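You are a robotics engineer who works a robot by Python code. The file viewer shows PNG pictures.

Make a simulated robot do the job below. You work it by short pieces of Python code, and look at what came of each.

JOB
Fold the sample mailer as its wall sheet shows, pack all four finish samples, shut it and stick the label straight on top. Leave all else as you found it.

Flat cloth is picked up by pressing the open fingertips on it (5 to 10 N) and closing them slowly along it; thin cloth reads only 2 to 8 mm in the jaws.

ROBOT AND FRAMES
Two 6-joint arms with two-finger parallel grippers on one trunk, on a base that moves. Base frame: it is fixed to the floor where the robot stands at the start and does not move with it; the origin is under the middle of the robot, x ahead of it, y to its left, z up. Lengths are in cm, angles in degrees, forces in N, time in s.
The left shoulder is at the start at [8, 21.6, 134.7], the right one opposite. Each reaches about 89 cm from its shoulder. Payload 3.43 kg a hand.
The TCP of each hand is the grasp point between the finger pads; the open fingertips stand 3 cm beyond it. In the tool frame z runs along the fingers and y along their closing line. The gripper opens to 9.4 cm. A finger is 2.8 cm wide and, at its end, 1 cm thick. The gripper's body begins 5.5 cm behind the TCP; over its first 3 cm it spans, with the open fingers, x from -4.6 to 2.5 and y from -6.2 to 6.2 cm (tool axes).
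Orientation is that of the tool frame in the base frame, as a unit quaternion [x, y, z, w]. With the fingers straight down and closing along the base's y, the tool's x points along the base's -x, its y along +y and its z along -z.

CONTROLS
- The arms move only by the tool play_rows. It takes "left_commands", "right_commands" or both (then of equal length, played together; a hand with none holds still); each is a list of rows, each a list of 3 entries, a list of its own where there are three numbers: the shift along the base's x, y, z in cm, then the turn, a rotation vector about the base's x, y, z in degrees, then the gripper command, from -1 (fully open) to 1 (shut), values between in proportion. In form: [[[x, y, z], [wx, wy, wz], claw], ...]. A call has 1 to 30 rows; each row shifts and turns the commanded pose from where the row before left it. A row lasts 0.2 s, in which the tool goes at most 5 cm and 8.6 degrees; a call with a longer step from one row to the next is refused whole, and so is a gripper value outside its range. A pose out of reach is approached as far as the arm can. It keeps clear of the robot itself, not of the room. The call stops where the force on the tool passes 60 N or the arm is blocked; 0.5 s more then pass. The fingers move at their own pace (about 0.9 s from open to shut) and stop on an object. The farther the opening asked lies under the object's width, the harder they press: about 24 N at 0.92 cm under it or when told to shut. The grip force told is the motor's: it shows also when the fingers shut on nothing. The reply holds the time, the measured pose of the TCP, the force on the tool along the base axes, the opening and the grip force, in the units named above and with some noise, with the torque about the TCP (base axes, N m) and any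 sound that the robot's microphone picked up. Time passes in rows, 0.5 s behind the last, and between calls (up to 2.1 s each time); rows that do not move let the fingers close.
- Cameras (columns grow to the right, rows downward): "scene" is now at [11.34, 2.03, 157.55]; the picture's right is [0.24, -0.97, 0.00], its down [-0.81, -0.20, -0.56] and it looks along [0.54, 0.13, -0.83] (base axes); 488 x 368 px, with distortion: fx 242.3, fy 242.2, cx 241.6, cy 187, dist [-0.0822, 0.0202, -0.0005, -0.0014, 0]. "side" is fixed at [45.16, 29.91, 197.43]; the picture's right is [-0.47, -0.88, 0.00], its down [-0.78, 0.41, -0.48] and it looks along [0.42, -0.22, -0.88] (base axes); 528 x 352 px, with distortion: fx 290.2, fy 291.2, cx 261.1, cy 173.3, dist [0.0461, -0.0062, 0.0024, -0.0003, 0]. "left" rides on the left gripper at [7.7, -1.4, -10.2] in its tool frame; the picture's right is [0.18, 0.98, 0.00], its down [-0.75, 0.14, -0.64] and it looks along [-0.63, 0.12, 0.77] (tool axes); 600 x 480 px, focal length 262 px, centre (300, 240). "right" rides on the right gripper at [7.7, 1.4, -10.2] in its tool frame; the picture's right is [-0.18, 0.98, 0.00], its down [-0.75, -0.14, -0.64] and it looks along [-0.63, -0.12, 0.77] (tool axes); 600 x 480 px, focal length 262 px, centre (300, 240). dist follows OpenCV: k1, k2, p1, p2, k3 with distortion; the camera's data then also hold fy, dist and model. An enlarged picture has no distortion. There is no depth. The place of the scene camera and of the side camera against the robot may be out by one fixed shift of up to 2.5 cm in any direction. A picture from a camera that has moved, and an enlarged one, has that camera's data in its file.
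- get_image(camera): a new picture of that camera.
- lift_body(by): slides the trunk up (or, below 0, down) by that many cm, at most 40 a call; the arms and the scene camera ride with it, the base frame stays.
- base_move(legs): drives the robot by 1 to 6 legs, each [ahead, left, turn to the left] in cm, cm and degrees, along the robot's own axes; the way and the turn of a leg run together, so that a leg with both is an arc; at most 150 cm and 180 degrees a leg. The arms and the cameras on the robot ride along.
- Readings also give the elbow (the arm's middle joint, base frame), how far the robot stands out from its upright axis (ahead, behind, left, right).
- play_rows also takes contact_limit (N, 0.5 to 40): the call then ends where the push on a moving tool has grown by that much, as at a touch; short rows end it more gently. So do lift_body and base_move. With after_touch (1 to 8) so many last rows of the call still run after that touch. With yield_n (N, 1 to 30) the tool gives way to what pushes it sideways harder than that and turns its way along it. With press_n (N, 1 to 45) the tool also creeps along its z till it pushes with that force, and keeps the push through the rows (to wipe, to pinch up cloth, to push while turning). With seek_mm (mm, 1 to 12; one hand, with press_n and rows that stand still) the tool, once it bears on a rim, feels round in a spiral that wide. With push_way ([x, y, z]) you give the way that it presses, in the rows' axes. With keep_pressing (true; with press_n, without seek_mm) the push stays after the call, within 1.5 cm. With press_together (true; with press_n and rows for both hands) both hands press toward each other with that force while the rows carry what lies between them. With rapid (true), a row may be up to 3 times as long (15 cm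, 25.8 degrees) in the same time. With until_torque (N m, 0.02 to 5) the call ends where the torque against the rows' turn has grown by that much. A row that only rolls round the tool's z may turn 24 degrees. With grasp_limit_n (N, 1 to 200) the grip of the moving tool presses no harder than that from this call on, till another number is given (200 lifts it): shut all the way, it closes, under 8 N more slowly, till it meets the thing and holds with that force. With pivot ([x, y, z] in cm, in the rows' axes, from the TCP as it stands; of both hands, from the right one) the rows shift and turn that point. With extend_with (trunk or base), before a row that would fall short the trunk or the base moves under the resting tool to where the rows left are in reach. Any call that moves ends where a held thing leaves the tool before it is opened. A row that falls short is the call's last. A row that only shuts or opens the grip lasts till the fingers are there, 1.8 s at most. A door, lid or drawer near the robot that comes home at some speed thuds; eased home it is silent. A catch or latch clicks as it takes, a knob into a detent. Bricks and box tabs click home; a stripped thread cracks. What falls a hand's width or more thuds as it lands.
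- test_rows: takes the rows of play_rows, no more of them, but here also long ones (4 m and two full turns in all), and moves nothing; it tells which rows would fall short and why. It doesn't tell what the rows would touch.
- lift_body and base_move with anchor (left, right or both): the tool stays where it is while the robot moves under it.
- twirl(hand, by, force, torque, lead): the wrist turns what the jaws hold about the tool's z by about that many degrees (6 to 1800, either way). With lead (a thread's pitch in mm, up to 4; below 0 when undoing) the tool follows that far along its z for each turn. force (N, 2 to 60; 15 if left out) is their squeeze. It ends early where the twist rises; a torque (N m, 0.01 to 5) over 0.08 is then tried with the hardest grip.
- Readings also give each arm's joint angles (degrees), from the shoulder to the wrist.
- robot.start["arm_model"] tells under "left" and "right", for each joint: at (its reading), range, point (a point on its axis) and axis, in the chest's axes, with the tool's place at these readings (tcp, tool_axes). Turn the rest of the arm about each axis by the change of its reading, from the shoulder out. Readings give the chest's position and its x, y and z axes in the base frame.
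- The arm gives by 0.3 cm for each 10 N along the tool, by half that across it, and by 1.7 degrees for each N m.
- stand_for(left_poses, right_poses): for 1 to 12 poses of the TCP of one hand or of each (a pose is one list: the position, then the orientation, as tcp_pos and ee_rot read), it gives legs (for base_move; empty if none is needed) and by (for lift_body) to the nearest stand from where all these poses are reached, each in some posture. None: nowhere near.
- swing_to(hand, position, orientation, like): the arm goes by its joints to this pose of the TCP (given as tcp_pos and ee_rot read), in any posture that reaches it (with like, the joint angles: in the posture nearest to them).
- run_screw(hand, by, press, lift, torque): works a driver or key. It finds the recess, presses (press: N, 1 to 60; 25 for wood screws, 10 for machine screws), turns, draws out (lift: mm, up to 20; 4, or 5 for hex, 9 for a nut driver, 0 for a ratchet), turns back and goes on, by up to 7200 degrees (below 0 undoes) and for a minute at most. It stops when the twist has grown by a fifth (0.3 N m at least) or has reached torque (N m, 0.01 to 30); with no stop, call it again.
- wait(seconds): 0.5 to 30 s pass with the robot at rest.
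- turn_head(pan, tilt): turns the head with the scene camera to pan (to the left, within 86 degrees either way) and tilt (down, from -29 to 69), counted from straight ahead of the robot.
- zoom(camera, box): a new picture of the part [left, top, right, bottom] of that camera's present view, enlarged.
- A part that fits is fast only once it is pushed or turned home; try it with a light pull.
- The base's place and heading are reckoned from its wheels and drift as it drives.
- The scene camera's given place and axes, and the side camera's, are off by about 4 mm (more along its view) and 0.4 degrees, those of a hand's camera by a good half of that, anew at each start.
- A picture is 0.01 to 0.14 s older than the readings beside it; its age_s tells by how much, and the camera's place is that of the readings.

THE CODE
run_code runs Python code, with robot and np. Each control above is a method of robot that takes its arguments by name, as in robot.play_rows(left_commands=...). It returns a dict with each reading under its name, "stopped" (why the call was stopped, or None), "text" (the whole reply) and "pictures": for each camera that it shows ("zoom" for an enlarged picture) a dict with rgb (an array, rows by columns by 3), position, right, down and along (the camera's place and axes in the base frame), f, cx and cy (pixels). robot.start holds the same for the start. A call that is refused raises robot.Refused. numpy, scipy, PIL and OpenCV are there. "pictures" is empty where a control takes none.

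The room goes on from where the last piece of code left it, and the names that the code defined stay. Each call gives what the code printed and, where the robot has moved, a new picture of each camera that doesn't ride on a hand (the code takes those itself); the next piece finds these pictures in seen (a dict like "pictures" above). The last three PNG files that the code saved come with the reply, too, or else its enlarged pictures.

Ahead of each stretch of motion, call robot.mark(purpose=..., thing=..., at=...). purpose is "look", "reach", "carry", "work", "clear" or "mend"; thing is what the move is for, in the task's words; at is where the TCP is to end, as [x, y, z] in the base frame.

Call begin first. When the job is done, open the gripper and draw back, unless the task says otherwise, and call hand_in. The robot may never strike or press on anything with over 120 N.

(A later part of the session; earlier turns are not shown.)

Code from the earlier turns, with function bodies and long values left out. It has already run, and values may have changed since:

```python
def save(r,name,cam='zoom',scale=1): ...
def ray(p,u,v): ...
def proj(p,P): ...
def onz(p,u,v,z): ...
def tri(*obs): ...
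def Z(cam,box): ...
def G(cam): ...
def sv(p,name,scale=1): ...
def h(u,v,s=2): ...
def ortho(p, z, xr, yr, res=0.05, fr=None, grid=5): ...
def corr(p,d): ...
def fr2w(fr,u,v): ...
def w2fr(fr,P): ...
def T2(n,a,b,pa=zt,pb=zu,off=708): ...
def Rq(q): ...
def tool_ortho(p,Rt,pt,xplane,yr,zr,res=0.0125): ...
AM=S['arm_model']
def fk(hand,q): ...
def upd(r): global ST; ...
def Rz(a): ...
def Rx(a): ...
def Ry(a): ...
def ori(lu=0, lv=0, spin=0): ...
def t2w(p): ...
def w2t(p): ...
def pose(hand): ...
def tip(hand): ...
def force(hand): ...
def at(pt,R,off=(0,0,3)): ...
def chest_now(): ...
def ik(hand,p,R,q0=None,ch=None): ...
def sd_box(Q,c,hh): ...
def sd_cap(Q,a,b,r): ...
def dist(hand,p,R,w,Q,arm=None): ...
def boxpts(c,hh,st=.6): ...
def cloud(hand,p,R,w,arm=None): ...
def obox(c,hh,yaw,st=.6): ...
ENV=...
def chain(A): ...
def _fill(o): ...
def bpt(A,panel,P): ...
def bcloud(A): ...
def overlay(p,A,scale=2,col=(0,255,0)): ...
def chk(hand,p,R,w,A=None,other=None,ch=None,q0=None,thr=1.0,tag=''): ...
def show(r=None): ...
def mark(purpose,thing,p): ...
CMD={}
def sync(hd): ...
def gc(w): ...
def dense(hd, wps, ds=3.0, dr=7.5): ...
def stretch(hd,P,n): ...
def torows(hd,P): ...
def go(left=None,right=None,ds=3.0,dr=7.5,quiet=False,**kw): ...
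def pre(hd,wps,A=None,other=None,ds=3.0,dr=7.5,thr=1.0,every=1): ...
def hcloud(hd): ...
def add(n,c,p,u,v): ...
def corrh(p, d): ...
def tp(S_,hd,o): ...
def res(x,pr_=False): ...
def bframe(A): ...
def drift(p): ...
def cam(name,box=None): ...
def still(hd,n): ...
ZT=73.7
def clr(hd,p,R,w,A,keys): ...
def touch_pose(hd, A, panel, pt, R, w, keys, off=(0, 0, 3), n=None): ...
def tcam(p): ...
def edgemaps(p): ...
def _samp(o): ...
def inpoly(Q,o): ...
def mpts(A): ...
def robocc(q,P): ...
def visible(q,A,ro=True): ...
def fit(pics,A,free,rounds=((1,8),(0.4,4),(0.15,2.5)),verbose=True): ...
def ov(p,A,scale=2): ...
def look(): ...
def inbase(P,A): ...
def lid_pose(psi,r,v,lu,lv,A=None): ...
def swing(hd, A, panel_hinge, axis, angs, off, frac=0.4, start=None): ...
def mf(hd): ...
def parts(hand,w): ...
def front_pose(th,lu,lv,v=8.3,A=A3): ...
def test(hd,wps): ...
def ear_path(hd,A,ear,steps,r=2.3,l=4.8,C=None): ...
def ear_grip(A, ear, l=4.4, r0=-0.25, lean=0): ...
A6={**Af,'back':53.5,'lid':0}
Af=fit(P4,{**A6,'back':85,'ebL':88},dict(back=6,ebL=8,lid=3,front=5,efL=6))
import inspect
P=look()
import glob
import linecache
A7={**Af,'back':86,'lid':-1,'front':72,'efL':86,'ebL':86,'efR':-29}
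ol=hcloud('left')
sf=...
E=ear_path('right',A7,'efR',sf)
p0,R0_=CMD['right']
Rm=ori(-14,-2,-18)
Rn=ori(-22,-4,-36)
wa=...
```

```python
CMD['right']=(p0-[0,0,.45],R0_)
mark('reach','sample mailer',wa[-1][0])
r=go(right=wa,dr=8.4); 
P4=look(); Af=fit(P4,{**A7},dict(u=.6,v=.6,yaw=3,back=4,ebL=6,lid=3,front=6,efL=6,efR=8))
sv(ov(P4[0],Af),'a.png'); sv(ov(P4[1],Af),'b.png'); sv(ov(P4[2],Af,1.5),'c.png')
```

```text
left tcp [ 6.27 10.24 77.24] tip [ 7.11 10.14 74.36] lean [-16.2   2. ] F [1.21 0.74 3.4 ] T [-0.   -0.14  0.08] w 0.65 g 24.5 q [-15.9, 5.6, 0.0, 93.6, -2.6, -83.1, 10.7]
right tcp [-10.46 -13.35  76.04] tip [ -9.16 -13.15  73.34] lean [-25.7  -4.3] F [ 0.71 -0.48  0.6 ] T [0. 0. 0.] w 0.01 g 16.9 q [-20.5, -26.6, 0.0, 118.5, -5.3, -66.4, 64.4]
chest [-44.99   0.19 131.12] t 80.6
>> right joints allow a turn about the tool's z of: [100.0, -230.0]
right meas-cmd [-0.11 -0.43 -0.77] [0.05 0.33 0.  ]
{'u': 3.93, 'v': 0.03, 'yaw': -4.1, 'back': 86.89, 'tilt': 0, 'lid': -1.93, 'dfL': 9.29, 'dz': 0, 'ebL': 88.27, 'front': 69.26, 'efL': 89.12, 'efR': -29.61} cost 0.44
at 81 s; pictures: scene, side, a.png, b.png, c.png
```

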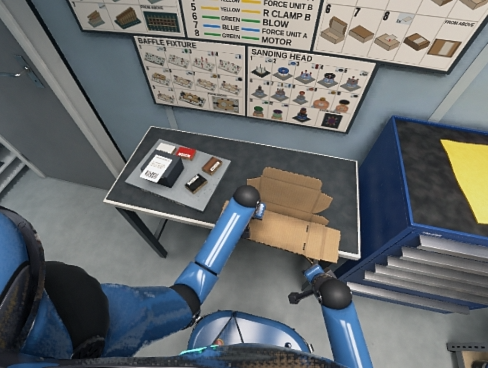

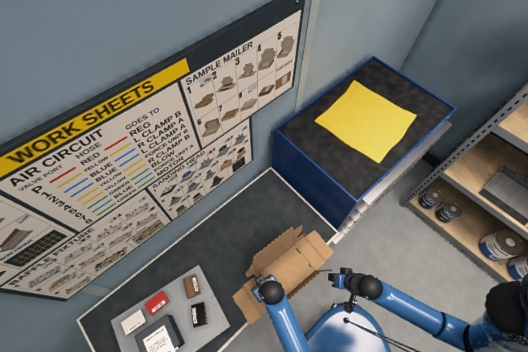

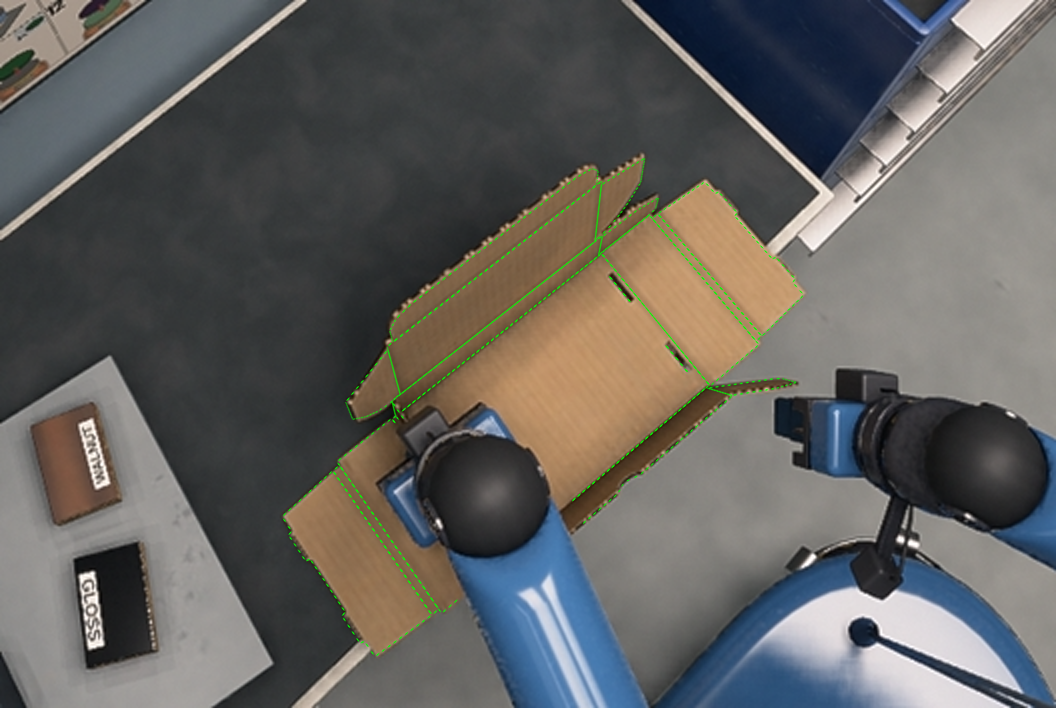

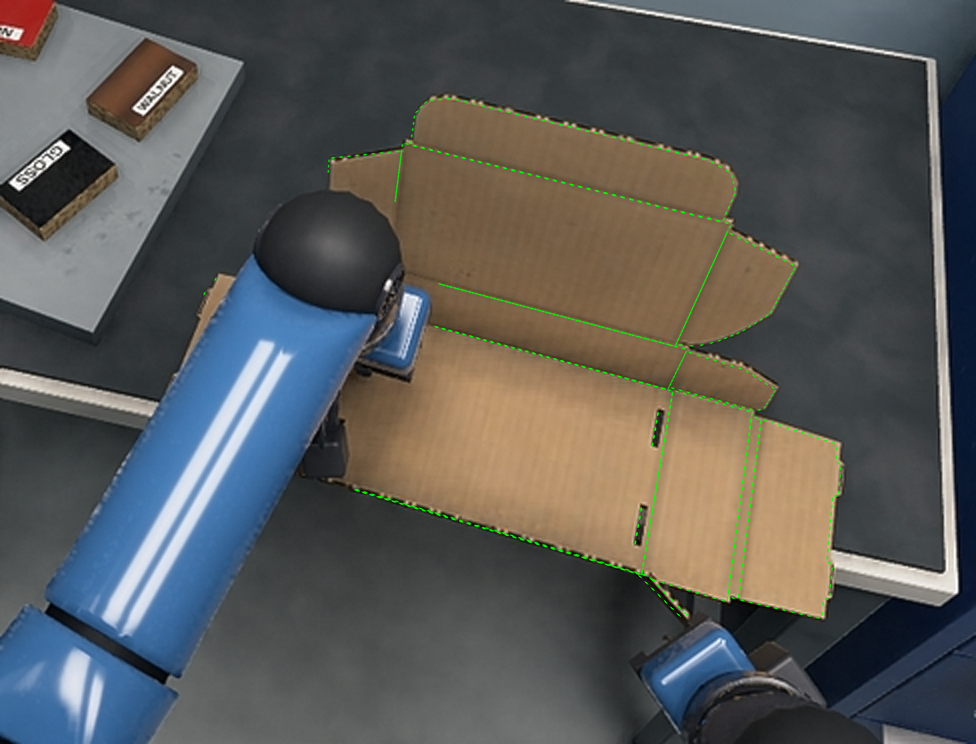

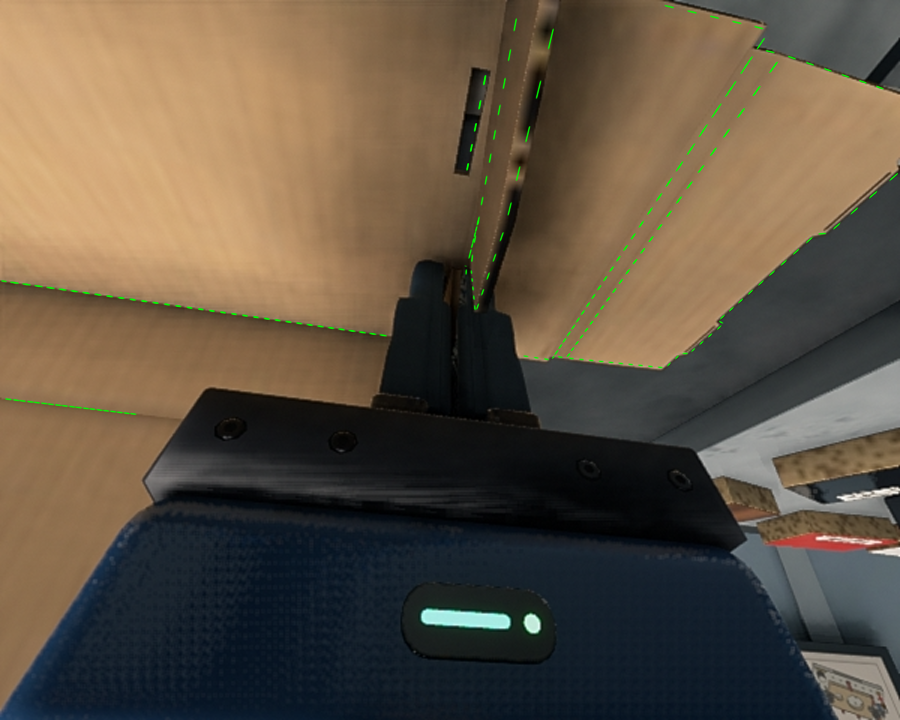

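```python
sync('right')
z1=cam('left',[240,140,370,290]); sv(z1,'a.png',1.5)
z2=cam('right'); sv(ov(z2,Af,1.5),'b.png')
print(pose('left'), CMD['left'])
```

```text
(array([ 6.27, 10.24, 77.24]), array([[-0.96,  0.09,  0.28],
       [ 0.09,  1.  , -0.03],
       [-0.28, -0.01, -0.96]])) (array([ 6.18, 10.41, 77.29]), array([[-0.96,  0.09,  0.27],
       [ 0.08,  1.  , -0.03],
       [-0.28, -0.  , -0.96]]))
at 81 s; pictures: a.png, b.png
```

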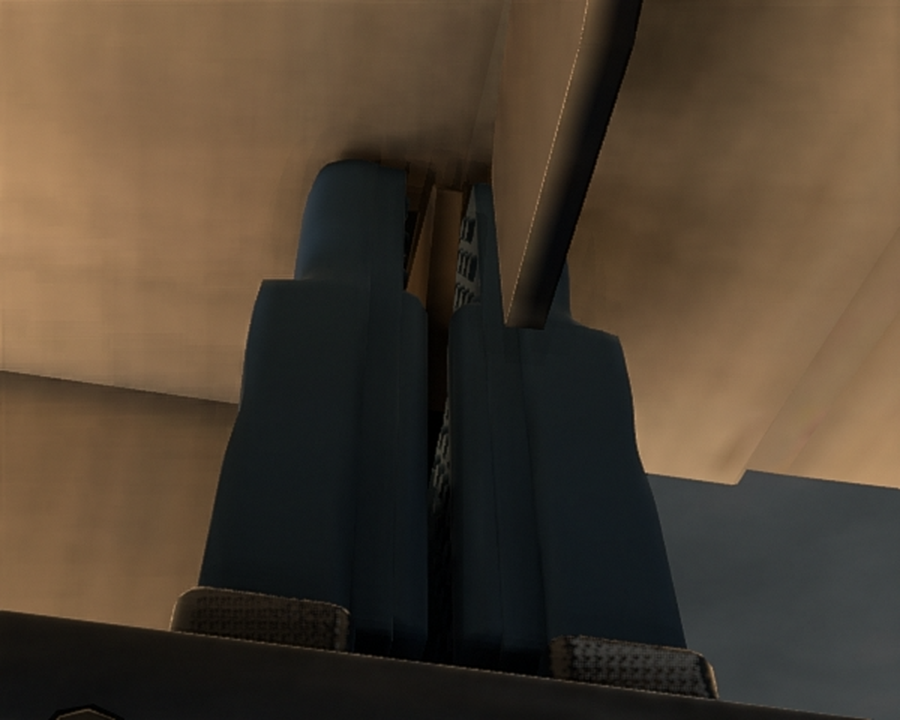

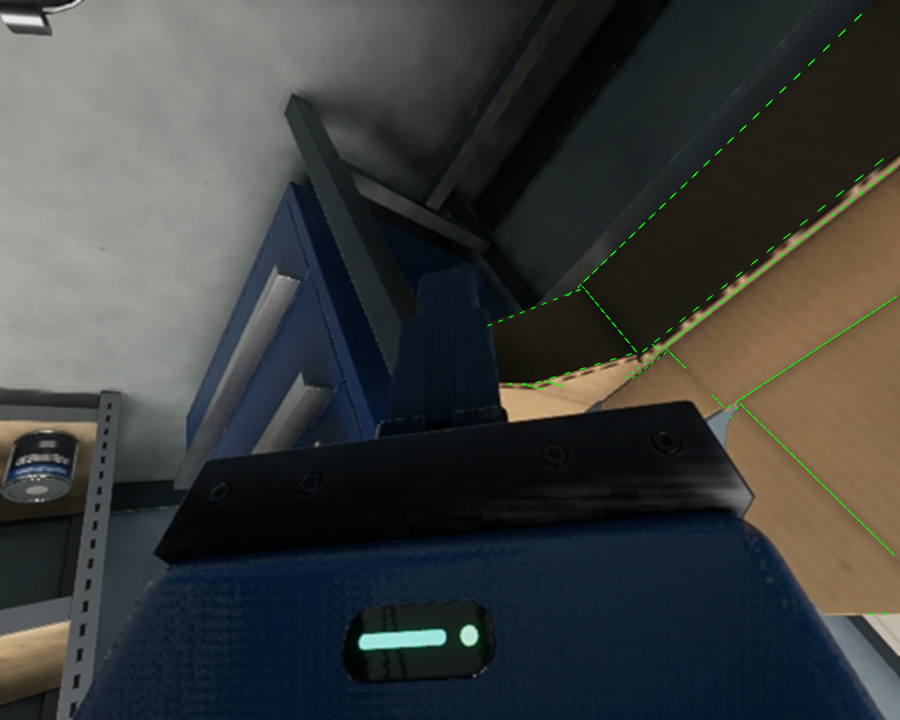

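```python
A8={**Af,'back':86.5,'ebL':88}
hp=bpt(A8,'back',[6.75,10.65,0]); ax=bpt(A8,'back',[7.75,10.65,0])-hp; ax/=np.linalg.norm(ax)
# sense of the turn
t0=bpt(A8,'ebL',[7,14,0]); t1=bpt({**A8,'ebL':98},'ebL',[7,14,0]); sg=np.sign(np.cross(t0-hp,t1-hp)@ax)
sync('left'); CMD['left']=(CMD['left'][0]-[0,0,.05],CMD['left'][1])
ww=swing('left',A8,hp,ax*sg,[8,16,23],(0,0,3),frac=1.0)
p,R,_=ww[-1]
chk('left',p,R,.65,{**A8,'ebL':111},hcloud('right')); print([round((p+R@np.array([a,b,3]))[2]-ZT,2) for a in(1.4,-1.4) for b in(.9,-.9)])
wd=[(p-[0,0,.95],R,0,.35)]
mark('work','sample mailer',p)
r=go(left=ww+wd+[wd[0]]*2,dr=8.4); print(mf('left'))
P4=look(); Af=fit(P4,{**A8,'ebL':111},dict(u=.6,v=.6,yaw=4,back=4,ebL=6,lid=3,front=6,efL=6,efR=8))
sv(ov(P4[0],Af),'a.png'); sv(ov(P4[1],Af),'b.png'); sv(ov(P4[2],Af,1.5),'c.png')
```

```text
left q [-22   9  89 -11 -86  39] err0.0 mg29 table:tipa0.2,tipb0.2 | base:tipa0.1,tipb0.1 | ebL:tipa-0.1,fina-0.1,tipb0.7,finb0.7
[np.float64(0.2), np.float64(0.17), np.float64(1.0), np.float64(0.97)]
left tcp [ 6.57  8.25 77.07] tip [ 7.4   8.58 74.21] lean [-16.2  -6.5] F [-5.97  2.57 18.7 ] T [ 0.14 -0.25  0.13] w 0.65 g 24.1 q [-22.5, 9.0, 0.0, 88.7, -11.9, -85.3, 40.1]
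right tcp [-10.57 -13.3   76.09] tip [ -9.26 -13.09  73.4 ] lean [-25.9  -4.4] F [ 0.17 -0.14  0.5 ] T [ 0.02 -0.04 -0.02] w 0.01 g 16.9 q [-20.6, -26.5, 0.0, 118.4, -5.4, -66.3, 64.5]
chest [-45.35   0.16 131.26] t 82.3
>> left joints allow a turn about the tool's z of: [210.0, -130.0]
left meas-cmd [-0.05  0.09  0.86] [ 0.29 -0.61  0.49]
[-6.73  2.43 19.4 ]
{'u': 3.99, 'v': -0.04, 'yaw': -3.88, 'back': 88.36, 'tilt': 0, 'lid': -2.4, 'dfL': 9.29, 'dz': 0, 'ebL': 114.58, 'front': 70.35, 'efL': 88.43, 'efR': -29.36} cost 0.47
at 82 s; pictures: scene, side, a.png, b.png, c.png
```

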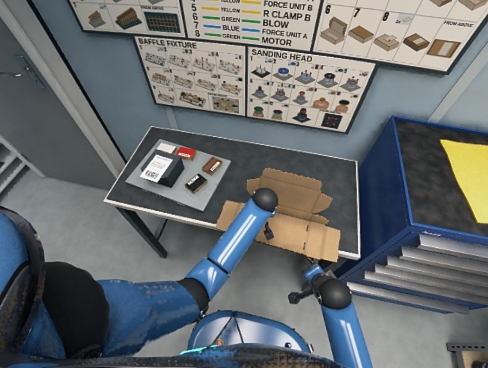

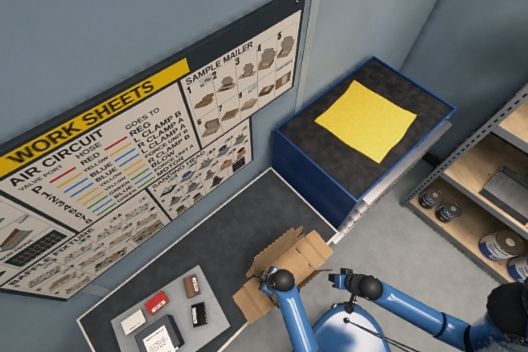

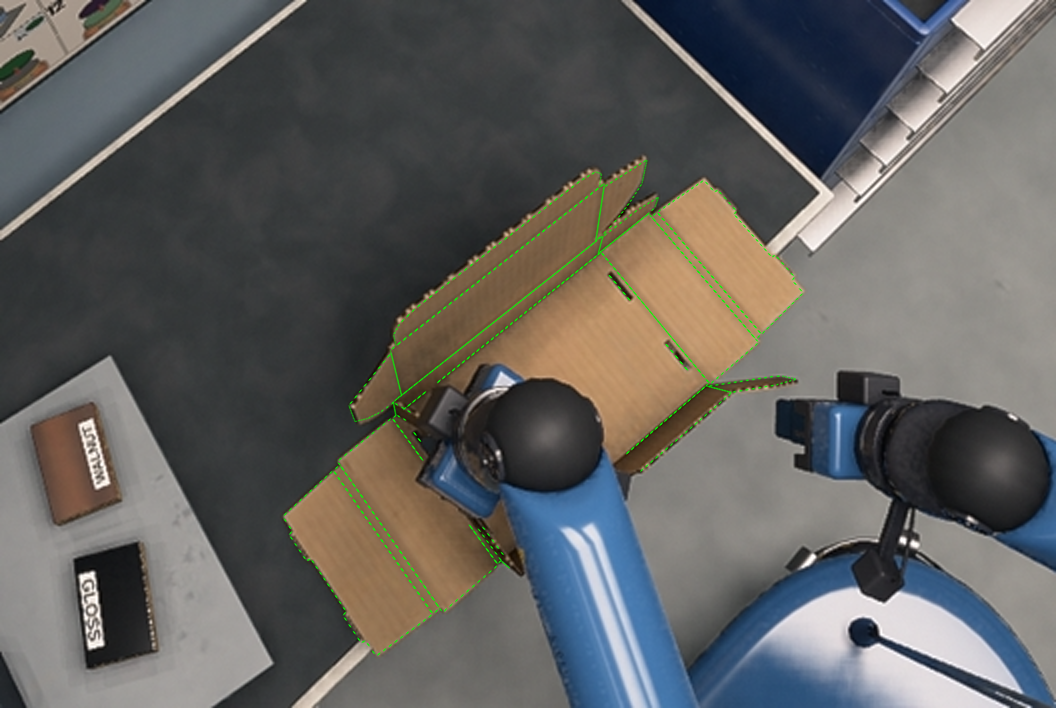

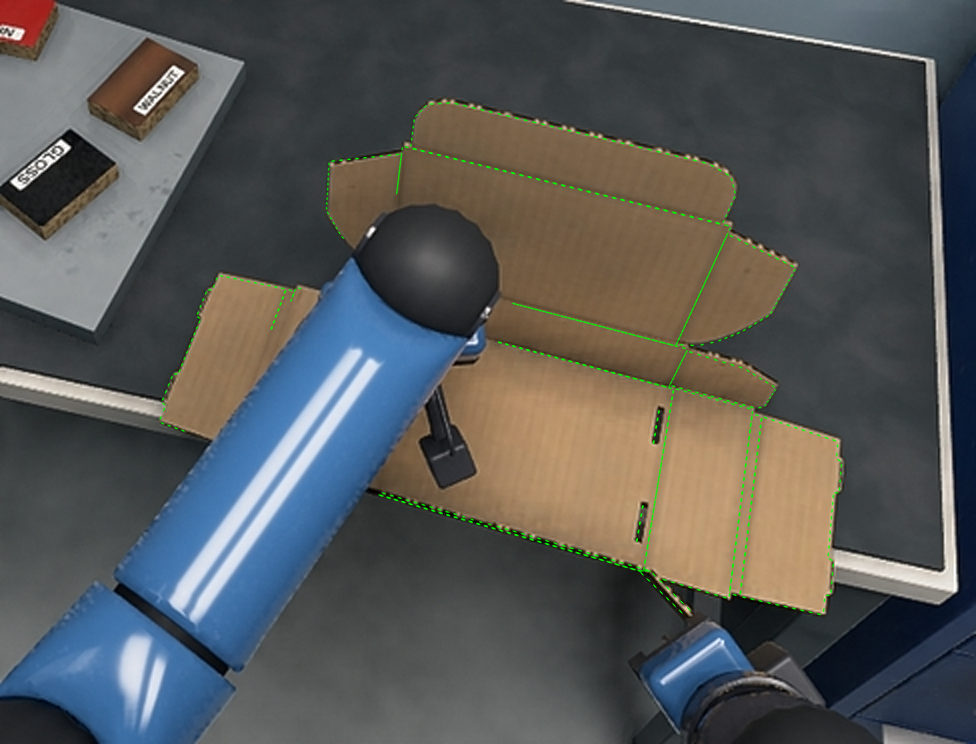

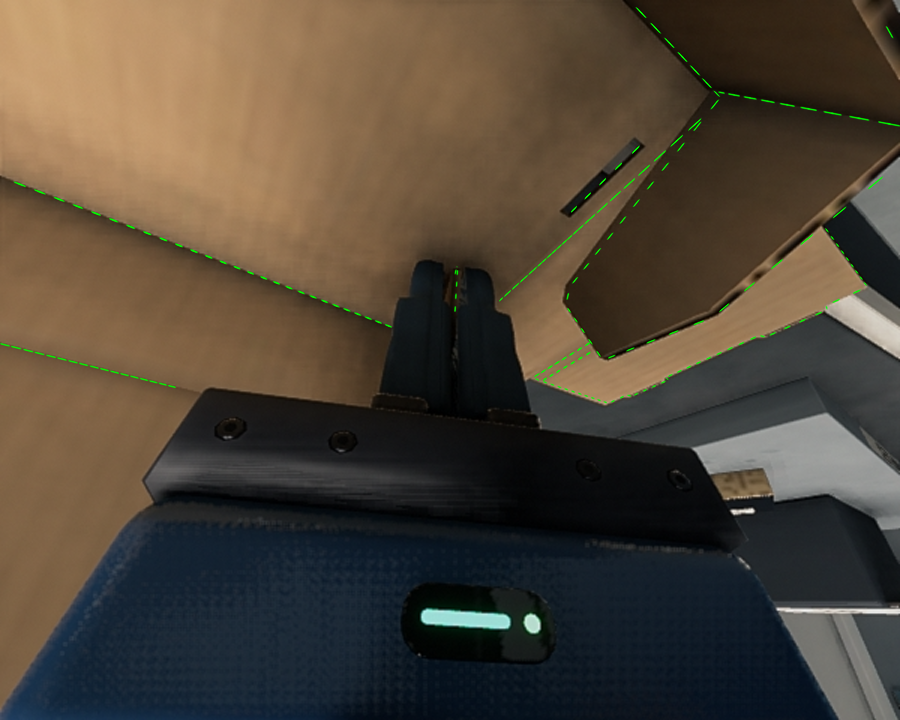

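```python
A9={**Af,'back':88,'ebL':113,'lid':-2,'front':70.5,'efL':88}
ol=hcloud('left')
E=ear_path('right',A9,'efR',sf)
for (w_,Ab),s in zip(E,sf): chk('right',w_[0],w_[1],0,Ab if s[0]>-40 else A9,ol,tag='%d %s'%(s[0],w_[0]+3*w_[1][:,2]),thr=.6)
print()
sb=[(-14,88,6,-30,84),(0,88,4,-30,82),(20,88,0,-30,74),(40,88,-5,-29,65),(60,88,-10,-27,56),(80,88,-15,-24,46),(100,88,-19,-21,37),(120,88,-23,-18,28),(138,88,-26,-15,20),(154,88,-28,-13,13),(167,88,-29,-12,8)]
Eb=ear_path('right',{**A9,'efR':85},'ebR',sb,r=2.6,l=4.7,C=np.array([-1.3,.7,2.9]))
for (w_,Ab),s in zip(Eb,sb): chk('right',w_[0],w_[1],0,Ab if s[0]>-5 else A9,ol,tag='%d %s'%(s[0],w_[0]+3*w_[1][:,2]),thr=.8)
```

```text
-50 [ -9.01 -12.36  74.12] right q [-23 -26 119  -6 -68  68] err0.0 mg28 
-30 [ -7.91 -13.66  74.54] right q [-18 -25 119  -4 -68  57] err0.0 mg28 efR:tipa0.0,fina0.5,tipb0.1
-10 [ -6.38 -14.63  75.08] right q [-11 -23 119   2 -70  38] err0.0 mg28 efR:tipa-0.0,fina0.6,tipb0.2
10 [ -4.62 -15.07  75.43] right q [ -6 -20 117   8 -73  21] err0.0 mg30 efR:tipa-0.0,tipb0.3
30 [ -2.97 -14.92  75.7 ] right q [ -3 -16 115  12 -77   6] err0.0 mg32 efR:tipa-0.0,tipb0.4
50 [ -1.5  -14.23  75.95] right q [ -2 -12 112  14 -81  -5] err0.0 mg34 efR:tipa-0.0,fina0.6,tipb0.5
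70 [ -0.38 -13.11  76.14] right q [ -4  -8 110  15 -85 -16] err0.0 mg30 efR:tipa-0.0,fina0.5,tipb0.5
90 [  0.22 -11.7   76.33] right q [ -6  -5 107  14 -88 -25] err0.0 mg27 efR:tipa-0.0,fina0.4
110 [  0.29 -10.19  76.42] right q [ -9  -2 106  13 -91 -34] err0.0 mg24 efR:tipa-0.0,fina0.4
130 [-0.2  -8.77 76.45] right q [-12  -1 105  11 -94 -42] err0.0 mg21 efR:tipa-0.0,fina0.3
149 [-1.12 -7.66 76.31] right q [-15   0 104   9 -96 -49] err0.0 mg19 efR:tipa-0.1,fina0.2
166 [-2.2  -6.99 76.04] right q [-18   0 104   7 -97 -55] err0.0 mg18 front:tipa0.4,fina0.6 | efR:tipa-0.1,fina0.1

-14 [ 11.38 -16.73  75.49] right q [  8  27  60  29 -97 -87] err0.0 mg18 cab:cam0.9,wrist1.5,fore1.4 | ebR:tipa0.8
0 [ 10.22 -16.84  75.54] right q [  8  24  66  29 -98 -84] err0.0 mg17 cab:cam0.9,wrist1.3,fore1.3 | ebR:tipa-0.3,tipb0.5
20 [  8.47 -16.54  75.6 ] right q [  9  17  76  30 -97 -76] err0.0 mg18 cab:cam1.6,wrist1.6,fore1.6 | ebR:tipa-0.0,tipb0.8
40 [  6.92 -15.7   75.66] right q [  8  11  85  29 -94 -66] err0.0 mg21 ebR:tipa-0.0,tipb0.7
60 [  5.74 -14.42  75.71] right q [  5   6  92  28 -90 -56] err0.0 mg25 ebR:tipa0.0,tipb0.7
80 [  5.04 -12.84  75.75] right q [  1   1  98  24 -84 -43] err0.0 mg31 ebR:tipa0.0,tipb0.6
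100 [  4.93 -11.15  75.75] right q [ -3  -1 100  20 -79 -30] err0.0 mg36 ebR:tipa0.0,tipb0.5 | efR:fina0.7
120 [ 5.39 -9.55 75.72] right q [ -8  -3 101  15 -74 -17] err0.0 mg41 ebR:tipa0.1,tipb0.4 | efR:fina0.8
138 [ 6.22 -8.35 75.67] right q [-12  -2 101   9 -70  -5] err0.0 mg45 ebR:tipa0.1,tipb0.3
154 [ 7.23 -7.55 75.61] right q [-15  -2  99   6 -68   5] err0.0 mg47 ebR:tipa0.1,tipb0.2
167 [ 8.18 -7.14 75.56] right q [-16   0  98   4 -67  11] err0.0 mg48 back:tipb0.8 | ebR:tipa0.1,tipb0.0
at 82 s; pictures: none, as the robot has not moved
```

```python
mark('work','sample mailer',E[-1][0][0])
r=go(right=[e[0] for e in E[1:]]+[E[-1][0]]*2,dr=8.4); print(mf('left'),mf('right'))
P4=look(); Af=fit(P4,{**A9,'front':72,'efR':162},dict(u=.3,v=.3,yaw=2,front=12,efR=20))
sv(ov(P4[0],Af),'a.png'); sv(ov(P4[3],Af,1.5),'b.png'); sv(ov(P4[2],Af,1.5),'c.png')
```

```text
left tcp [ 6.6   8.24 77.07] tip [ 7.42  8.56 74.2 ] lean [-16.   -6.4] F [-6.26  2.64 19.4 ] T [ 0.11 -0.16  0.07] w 0.65 g 23.7 q [-22.4, 9.1, 0.0, 88.6, -11.8, -85.4, 40.1]
right tcp [-2.47 -7.38 79.12] tip [-2.26 -6.92 76.16] lean [-4.1 -8.8] F [-0.16 -1.09  0.7 ] T [-0.06  0.02  0.03] w 0.01 g 16.6 q [-18.2, -0.5, 0.0, 104.7, 7.1, -97.6, -54.9]
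chest [-45.34   0.15 131.25] t 87.6
>> right joints allow a turn about the tool's z of: [220.0, -110.0]
right meas-cmd [-0.06  0.08  0.12] [-0.26 -0.08  0.31]
[-6.17  2.64 19.5 ] [ 0.62 -0.9   0.31]
{'u': 3.99, 'v': 0.01, 'yaw': -3.94, 'back': 88, 'tilt': 0, 'lid': -2, 'dfL': 9.29, 'dz': 0, 'ebL': 113, 'front': 67.05, 'efL': 88, 'efR': 166.33} cost 0.46
at 88 s; pictures: scene, side, a.png, b.png, c.png
```

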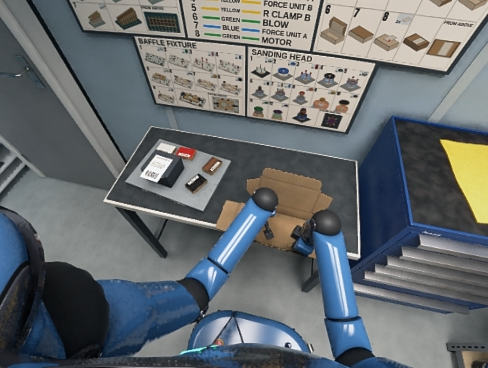

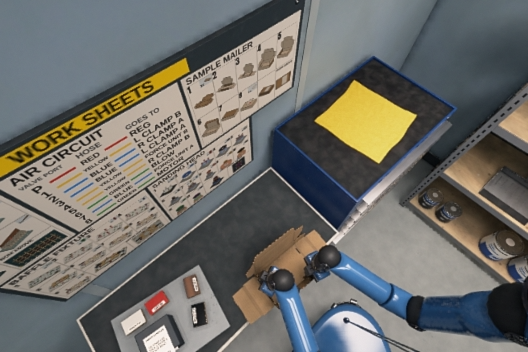

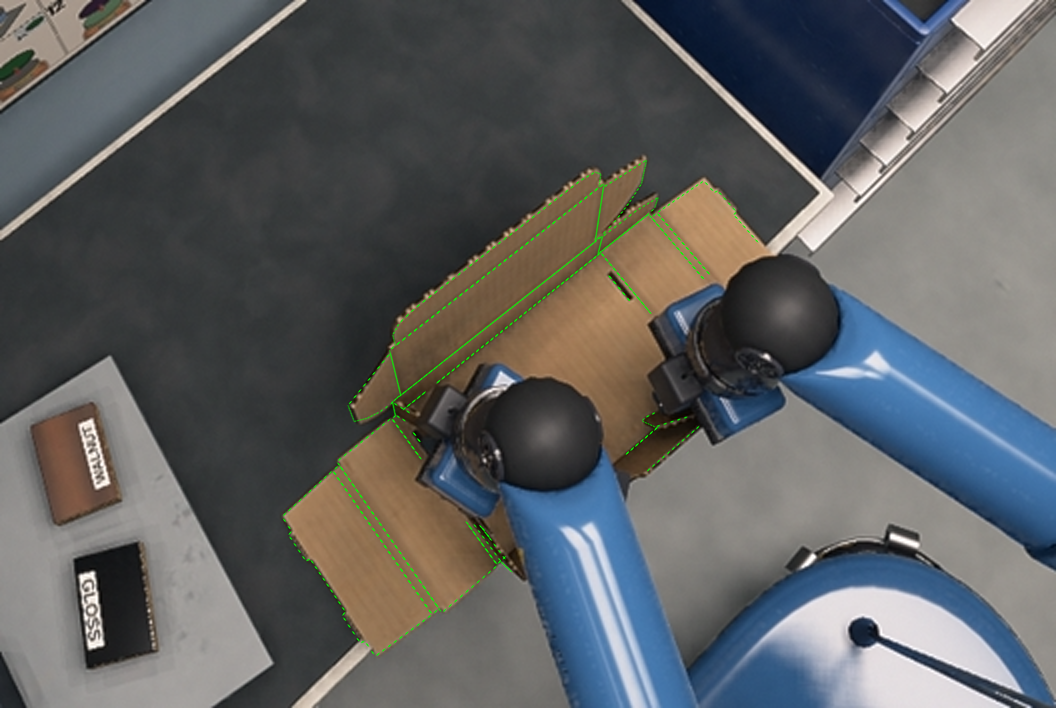

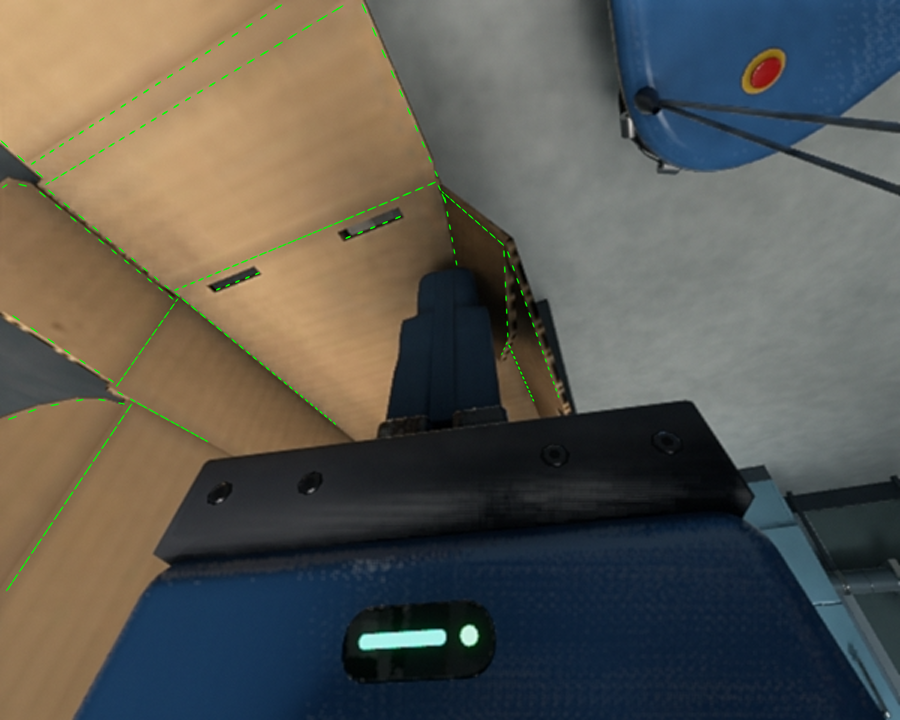

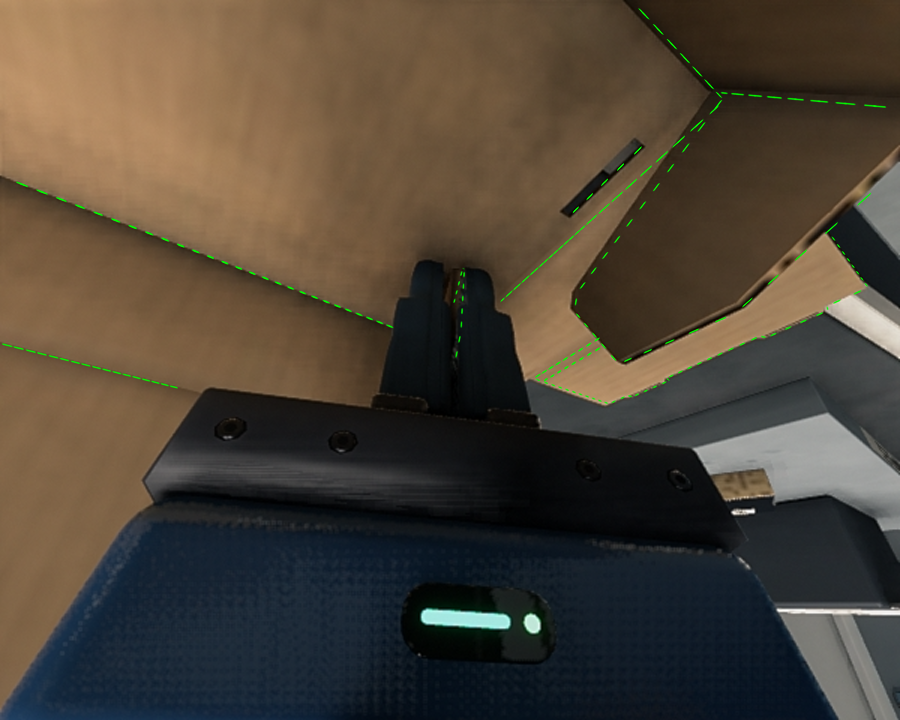

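```python
A10={**Af,'efR':90,'front':68}
sb=[(-16,88,4,-24,86),(-2,88,3,-24,84),(20,88,-1,-25,75),(40,88,-6,-25,65),(60,88,-11,-24,56),(80,88,-15,-22,46),(100,88,-19,-20,37),(120,88,-22,-18,28),(138,88,-24,-15,20),(154,88,-26,-13,13),(167,88,-27,-12,8)]
Eb=ear_path('right',A10,'ebR',sb,r=2.7,l=4.8,C=np.array([-1.3,.7,2.9]))
for (w_,Ab),s in zip(Eb,sb): chk('right',w_[0],w_[1],0,Ab if s[0]>-5 else A10,ol,tag='%d %s'%(s[0],w_[0]+3*w_[1][:,2]),thr=1.5)
Ra=ori(-6,-11,72); Rb=ori(-4,-16,76); Rm=ori(0,-21,80)
wa=[(at([-.2,-8.3,77.6],Ra),Ra,0,1.5),(at([1.2,-11,81],Ra),Ra,0),(at([6,-17.5,80.5],Rb),Rb,0),(at([10.5,-19.6,78.5],Rm),Rm,0),(Eb[0][0][0]+[.5,-1.4,.9],Eb[0][0][1],0),Eb[0][0]]
pre('right',wa,A10,ol,thr=1.5)
```

```text
-16 [ 11.61 -16.82  75.72] right q [  6  25  66  24 -97 -86] err0.0 mg18 table:tipa1.5,tipb1.4 | cab:cam1.8 | ebR:tipa1.1,fina1.4
-2 [ 10.42 -16.97  75.77] right q [  6  22  70  24 -98 -84] err0.0 mg17 table:tipb1.4 | cab:cam1.7 | ebR:tipa-0.3,fina1.2,tipb0.6,finb1.5 | dfR:cube1.3
20 [  8.45 -16.65  75.81] right q [  6  16  79  25 -97 -75] err0.0 mg18 table:tipb1.5 | cab:cam2.2 | ebR:tipa-0.0,fina1.2,tipb0.8 | iR:tipa1.5,tipb1.4
40 [  6.84 -15.78  75.85] right q [  6  10  88  26 -94 -64] err0.0 mg21 ebR:tipa0.0,fina1.2,tipb0.8 | sR:tipa1.5,tipb1.4 | iR:tipa1.5,tipb1.4
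60 [  5.64 -14.45  75.88] right q [  4   5  94  25 -89 -54] err0.0 mg26 ebR:tipa0.0,fina1.3,tipb0.7 | oR:tipa1.5,tipb1.4 | sR:tipb1.5
80 [  4.93 -12.83  75.89] right q [  0   1  99  22 -85 -41] err0.0 mg30 ebR:tipa0.1,fina1.3,tipb0.6 | oR:tipb1.4
100 [  4.82 -11.09  75.88] right q [ -4  -1 101  19 -79 -29] err0.0 mg36 table:tipb1.5 | ebR:tipa0.1,fina1.4,tipb0.5 | efR:tipa1.3,fina1.1 | oR:tipa1.5,tipb1.4
120 [ 5.28 -9.45 75.83] right q [ -8  -2 101  15 -75 -17] err0.0 mg40 table:tipa1.5,tipb1.4 | base:tipa1.4,tipb1.3 | ebR:tipa0.1,fina1.5,tipb0.4 | efR:tipa1.0,fina0.7,tipb1.2,finb1.2 | oR:tipb1.3
138 [ 6.13 -8.23 75.8 ] right q [-12  -1 101  10 -73  -5] err0.0 mg42 table:tipa1.5,tipb1.4 | base:tipa1.4,tipb1.3 | ebR:tipa0.1,fina1.5,tipb0.3
154 [ 7.16 -7.41 75.75] right q [-15   0  99   6 -70   5] err0.0 mg45 table:tipa1.4,tipb1.3 | base:tipa1.3,tipb1.2 | ebR:tipa0.0,fina1.5,tipb0.2
167 [ 8.13 -7.   75.7 ] right q [-16   1  98   4 -69  11] err0.0 mg46 table:tipa1.4,tipb1.2 | base:tipa1.3,tipb1.1 | back:tipa0.9,tipb0.8 | ebR:tipa0.0,fina1.4,tipb0.1,finb1.4
0 right q [-16   0 105   8 -98 -56] err0.0 mg17 efR:tipa0.8,fina0.7,tipb0.5,finb0.3
1 right q [-14   1 105   9 -98 -56] err0.0 mg17 efR:tipa0.2,fina0.4,tipb0.0,finb0.4
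2 right q [ -12    2  107   10 -101  -58] err0.0 mg14 efR:tipa-0.4,tipb-0.2
3 right q [  -9    3  109   10 -104  -59] err0.0 mg11 
4 right q [  -5    5  106   13 -104  -65] err0.0 mg11 
5 right q [   0    8  102   15 -105  -70] err0.0 mg10 
6 right q [   3   11   98   17 -105  -75] err0.0 mg10 cab:cam2.9
7 right q [   6   16   89   19 -104  -79] err0.0 mg11 cab:cam1.2
8 right q [   8   21   79   21 -102  -84] err0.0 mg13 cab:cam-0.1,stalk1.7,wrist2.6,fore2.5
9 right q [  7  27  65  24 -99 -87] err0.0 mg16 cab:cam0.4,stalk2.2,wrist2.2,fore2.2
10 right q [  6  26  65  24 -98 -86] err0.0 mg17 cab:cam1.2,stalk2.9,wrist2.8,fore2.8 | ebR:tipa1.4
11 right q [  6  25  66  24 -97 -86] err0.0 mg18 table:tipa1.5,tipb1.4 | cab:cam1.8 | ebR:tipa1.1,fina1.4
at 88 s; pictures: none, as the robot has not moved
```

```python
sb=[(-16,88,3,-21,80),(-2,88,3,-23,80),(20,88,-1,-24,73),(40,88,-6,-25,64),(60,88,-11,-24,55),(80,88,-15,-22,46),(100,88,-19,-20,37),(120,88,-22,-18,28),(138,88,-24,-15,20),(154,88,-26,-13,13),(168,88,-27,-12,8)]
Eb=ear_path('right',A10,'ebR',sb,r=2.7,l=4.8,C=np.array([-1.3,.7,2.9]))
for (w_,Ab),s in list(zip(Eb,sb))[:4]: chk('right',w_[0],w_[1],0,Ab if s[0]>-5 else A10,ol,tag='%d %s'%(s[0],w_[0]+3*w_[1][:,2]),thr=1.5)
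Ra=ori(-6,-10,70); Rb=ori(-5,-11,68); Rm=ori(-2,-13,70)
wa=[(at([-.4,-8.2,77.6],Ra),Ra,0,1.5),(at([1.0,-10.5,81],Ra),Ra,0),(at([6,-17,80.8],Rb),Rb,0),(at([11,-19.2,79.3],Rm),Rm,0),(at([12.2,-18,76.8],ori(2,-17,75)),ori(2,-17,75),0),Eb[0][0]]
pre('right',wa,A10,ol,thr=1.5)
```

```text
-16 [ 11.48 -16.9   75.79] right q [  4  24  69  21 -97 -79] err0.0 mg18 table:tipb1.5 | cab:cam2.4 | ebR:tipa0.9,fina1.3 | dfR:cube1.4
-2 [ 10.32 -17.01  75.78] right q [  6  22  71  23 -98 -79] err0.0 mg17 table:tipb1.5 | cab:cam2.0 | ebR:tipa-0.4,fina1.2,tipb0.5,finb1.4 | dfR:cube1.1
20 [  8.4  -16.67  75.83] right q [  6  16  80  24 -97 -72] err0.0 mg18 cab:cam2.4 | ebR:tipa-0.1,fina1.2,tipb0.8 | iR:tipb1.4
40 [  6.81 -15.78  75.85] right q [  6  10  88  26 -94 -63] err0.0 mg21 ebR:tipa-0.0,fina1.2,tipb0.8 | sR:tipa1.5,tipb1.4 | iR:tipa1.5,tipb1.4
0 right q [-16   0 105   8 -98 -54] err0.0 mg17 efR:tipa0.8,fina0.7,tipb0.6,finb0.4
1 right q [-15   1 106   8 -98 -53] err0.0 mg17 efR:tipa0.3,fina0.4,tipb0.1,finb0.4
2 right q [ -13    2  108    9 -101  -55] err0.0 mg14 efR:tipa-0.3,tipb-0.3
3 right q [ -11    3  109    9 -104  -56] err0.0 mg11 efR:tipa1.4
4 right q [  -7    5  106   10 -105  -59] err0.0 mg10 
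5 right q [  -3    8  103   11 -105  -62] err0.0 mg10 
6 right q [   0   10  100   11 -105  -65] err0.0 mg10 
7 right q [   2   15   92   12 -104  -68] err0.0 mg11 dfR:cube1.2
8 right q [   4   20   83   13 -102  -71] err0.0 mg13 cab:cam2.2
9 right q [   4   22   77   15 -100  -74] err0.0 mg15 cab:cam2.2
10 right q [  4  25  71  17 -98 -77] err0.0 mg17 cab:cam2.2
11 right q [  4  24  69  21 -97 -79] err0.0 mg18 table:tipb1.5 | cab:cam2.4 | ebR:tipa0.9,fina1.3 | dfR:cube1.4
at 88 s; pictures: none, as the robot has not moved
```

```python
mark('reach','sample mailer',wa[-1][0])
r=go(right=wa,dr=8.4)
P4=look(); Af=fit(P4,{**A10,'efR':85},dict(u=.3,v=.3,yaw=2,front=8,efR=25,efL=6,ebR=5))
sv(ov(P4[0],Af),'a.png'); sv(ov(P4[3],Af,1.5),'b.png'); sv(ov(P4[1],Af),'c.png')
```

```text
left tcp [ 6.61  8.23 77.07] tip [ 7.44  8.56 74.2 ] lean [-16.   -6.4] F [-5.4  1.5 19.2] T [ 0.13 -0.16  0.09] w 0.65 g 24.0 q [-22.4, 9.1, 0.0, 88.6, -11.8, -85.4, 40.1]
right tcp [ 11.67 -17.95  78.6 ] tip [ 11.52 -16.87  75.8 ] lean [  3.1 -21. ] F [-0.04 -0.61 -0.4 ] T [-0.02 -0.01  0.  ] w 0.01 g 16.9 q [4.4, 23.9, 0.0, 69.0, 20.9, -97.4, -78.4]
chest [-45.33   0.14 131.25] t 90.4
>> right joints allow a turn about the tool's z of: [250.0, -90.0]
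right meas-cmd [0.04 0.03 0.02] [-0.05  0.06 -0.23]
{'u': 3.97, 'v': -0.2, 'yaw': -3.89, 'back': 88, 'tilt': 0, 'lid': -2, 'dfL': 9.29, 'dz': 0, 'ebL': 113, 'front': 67.09, 'efL': 87.51, 'efR': 90.61, 'ebR': -0.99} cost 0.46
at 90 s; pictures: scene, side, a.png, b.png, c.png
```

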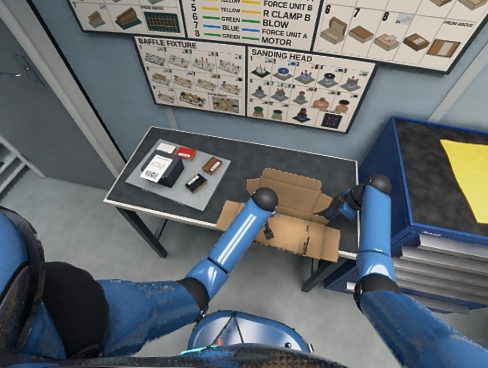

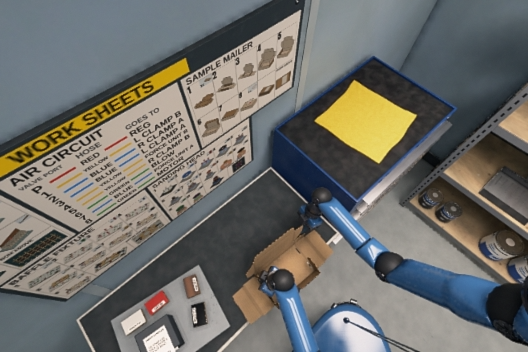

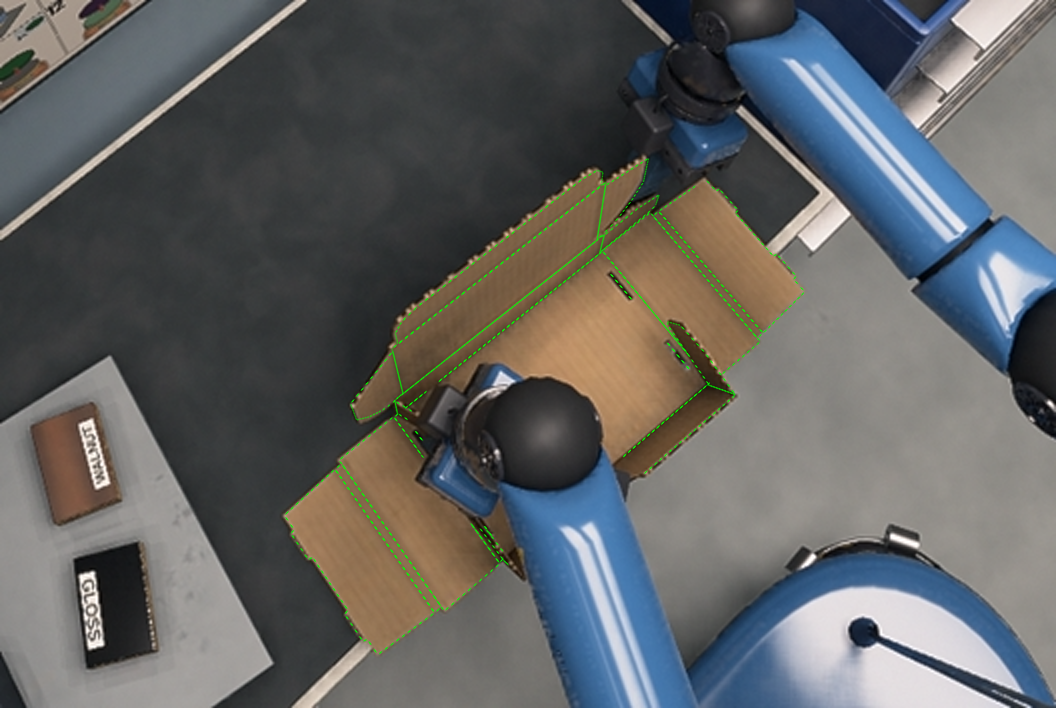

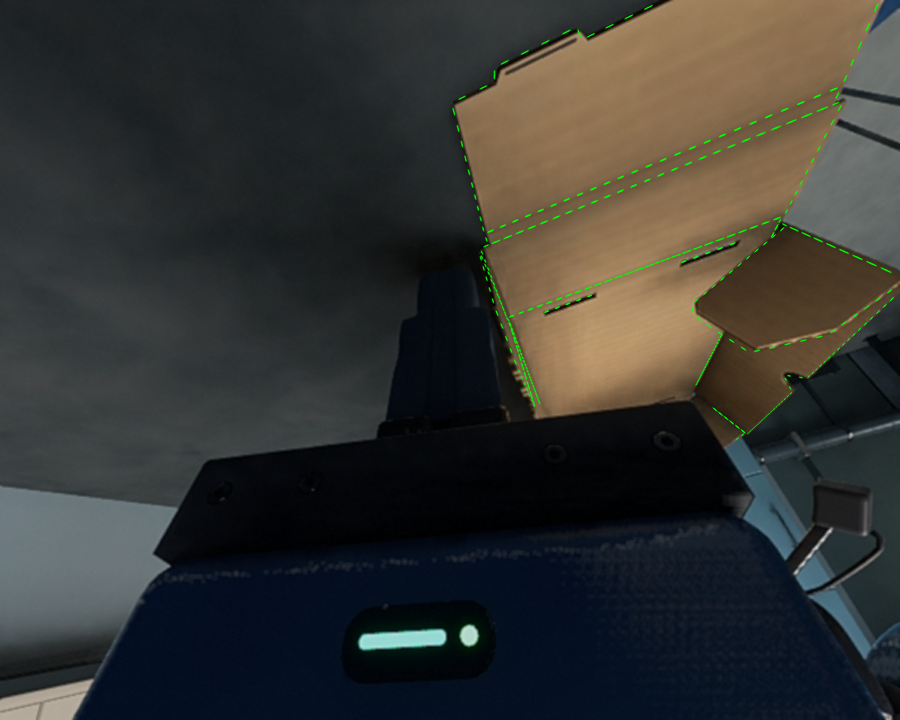

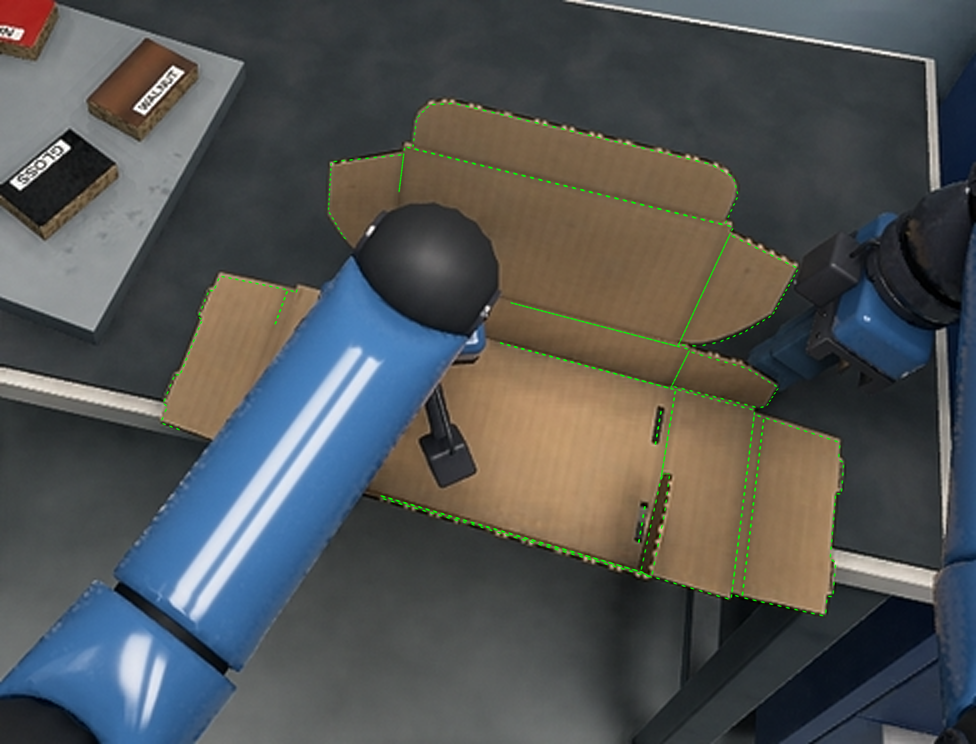

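```python
mark('work','sample mailer',Eb[-1][0][0])
r=go(right=[e[0] for e in Eb[1:]]+[Eb[-1][0]]*2,dr=8.4); print(mf('left'),mf('right'))
P4=look(); Af=fit(P4,{**Af,'v':0,'ebR':165},dict(u=.3,v=.3,yaw=2,back=3,front=5,efR=8,ebR=20,lid=3))
sv(ov(P4[0],Af),'a.png'); sv(ov(P4[3],Af,1.5),'b.png'); sv(ov(P4[1],Af),'c.png')
```

```text
left tcp [ 6.74  8.17 77.2 ] tip [ 7.56  8.49 74.33] lean [-15.9  -6.3] F [-5.16  2.06 18.9 ] T [ 0.13 -0.16  0.11] w 0.65 g 24.0 q [-22.4, 9.1, 0.0, 88.6, -11.7, -85.4, 40.0]
right tcp [ 6.82 -7.52 78.35] tip [ 8.18 -6.92 75.74] lean [-27.5 -12.9] F [-0.31 -0.85  0.1 ] T [0.01 0.02 0.01] w 0.01 g 16.7 q [-15.7, 0.7, 0.0, 97.7, 4.4, -69.2, 11.1]
chest [-45.33   0.14 131.25] t 94.0
>> right joints allow a turn about the tool's z of: [160.0, -180.0]
right meas-cmd [-0.04  0.06  0.05] [-0.06 -0.16  0.01]
[-5.38  2.58 19.56] [-0.42  0.03  0.11]
{'u': 3.99, 'v': -0.19, 'yaw': -3.79, 'back': 89.1, 'tilt': 0, 'lid': -3.73, 'dfL': 9.29, 'dz': 0, 'ebL': 113, 'front': 65.59, 'efL': 87.51, 'efR': 90.75, 'ebR': 172.33} cost 0.46
at 94 s; pictures: scene, side, a.png, b.png, c.png
```

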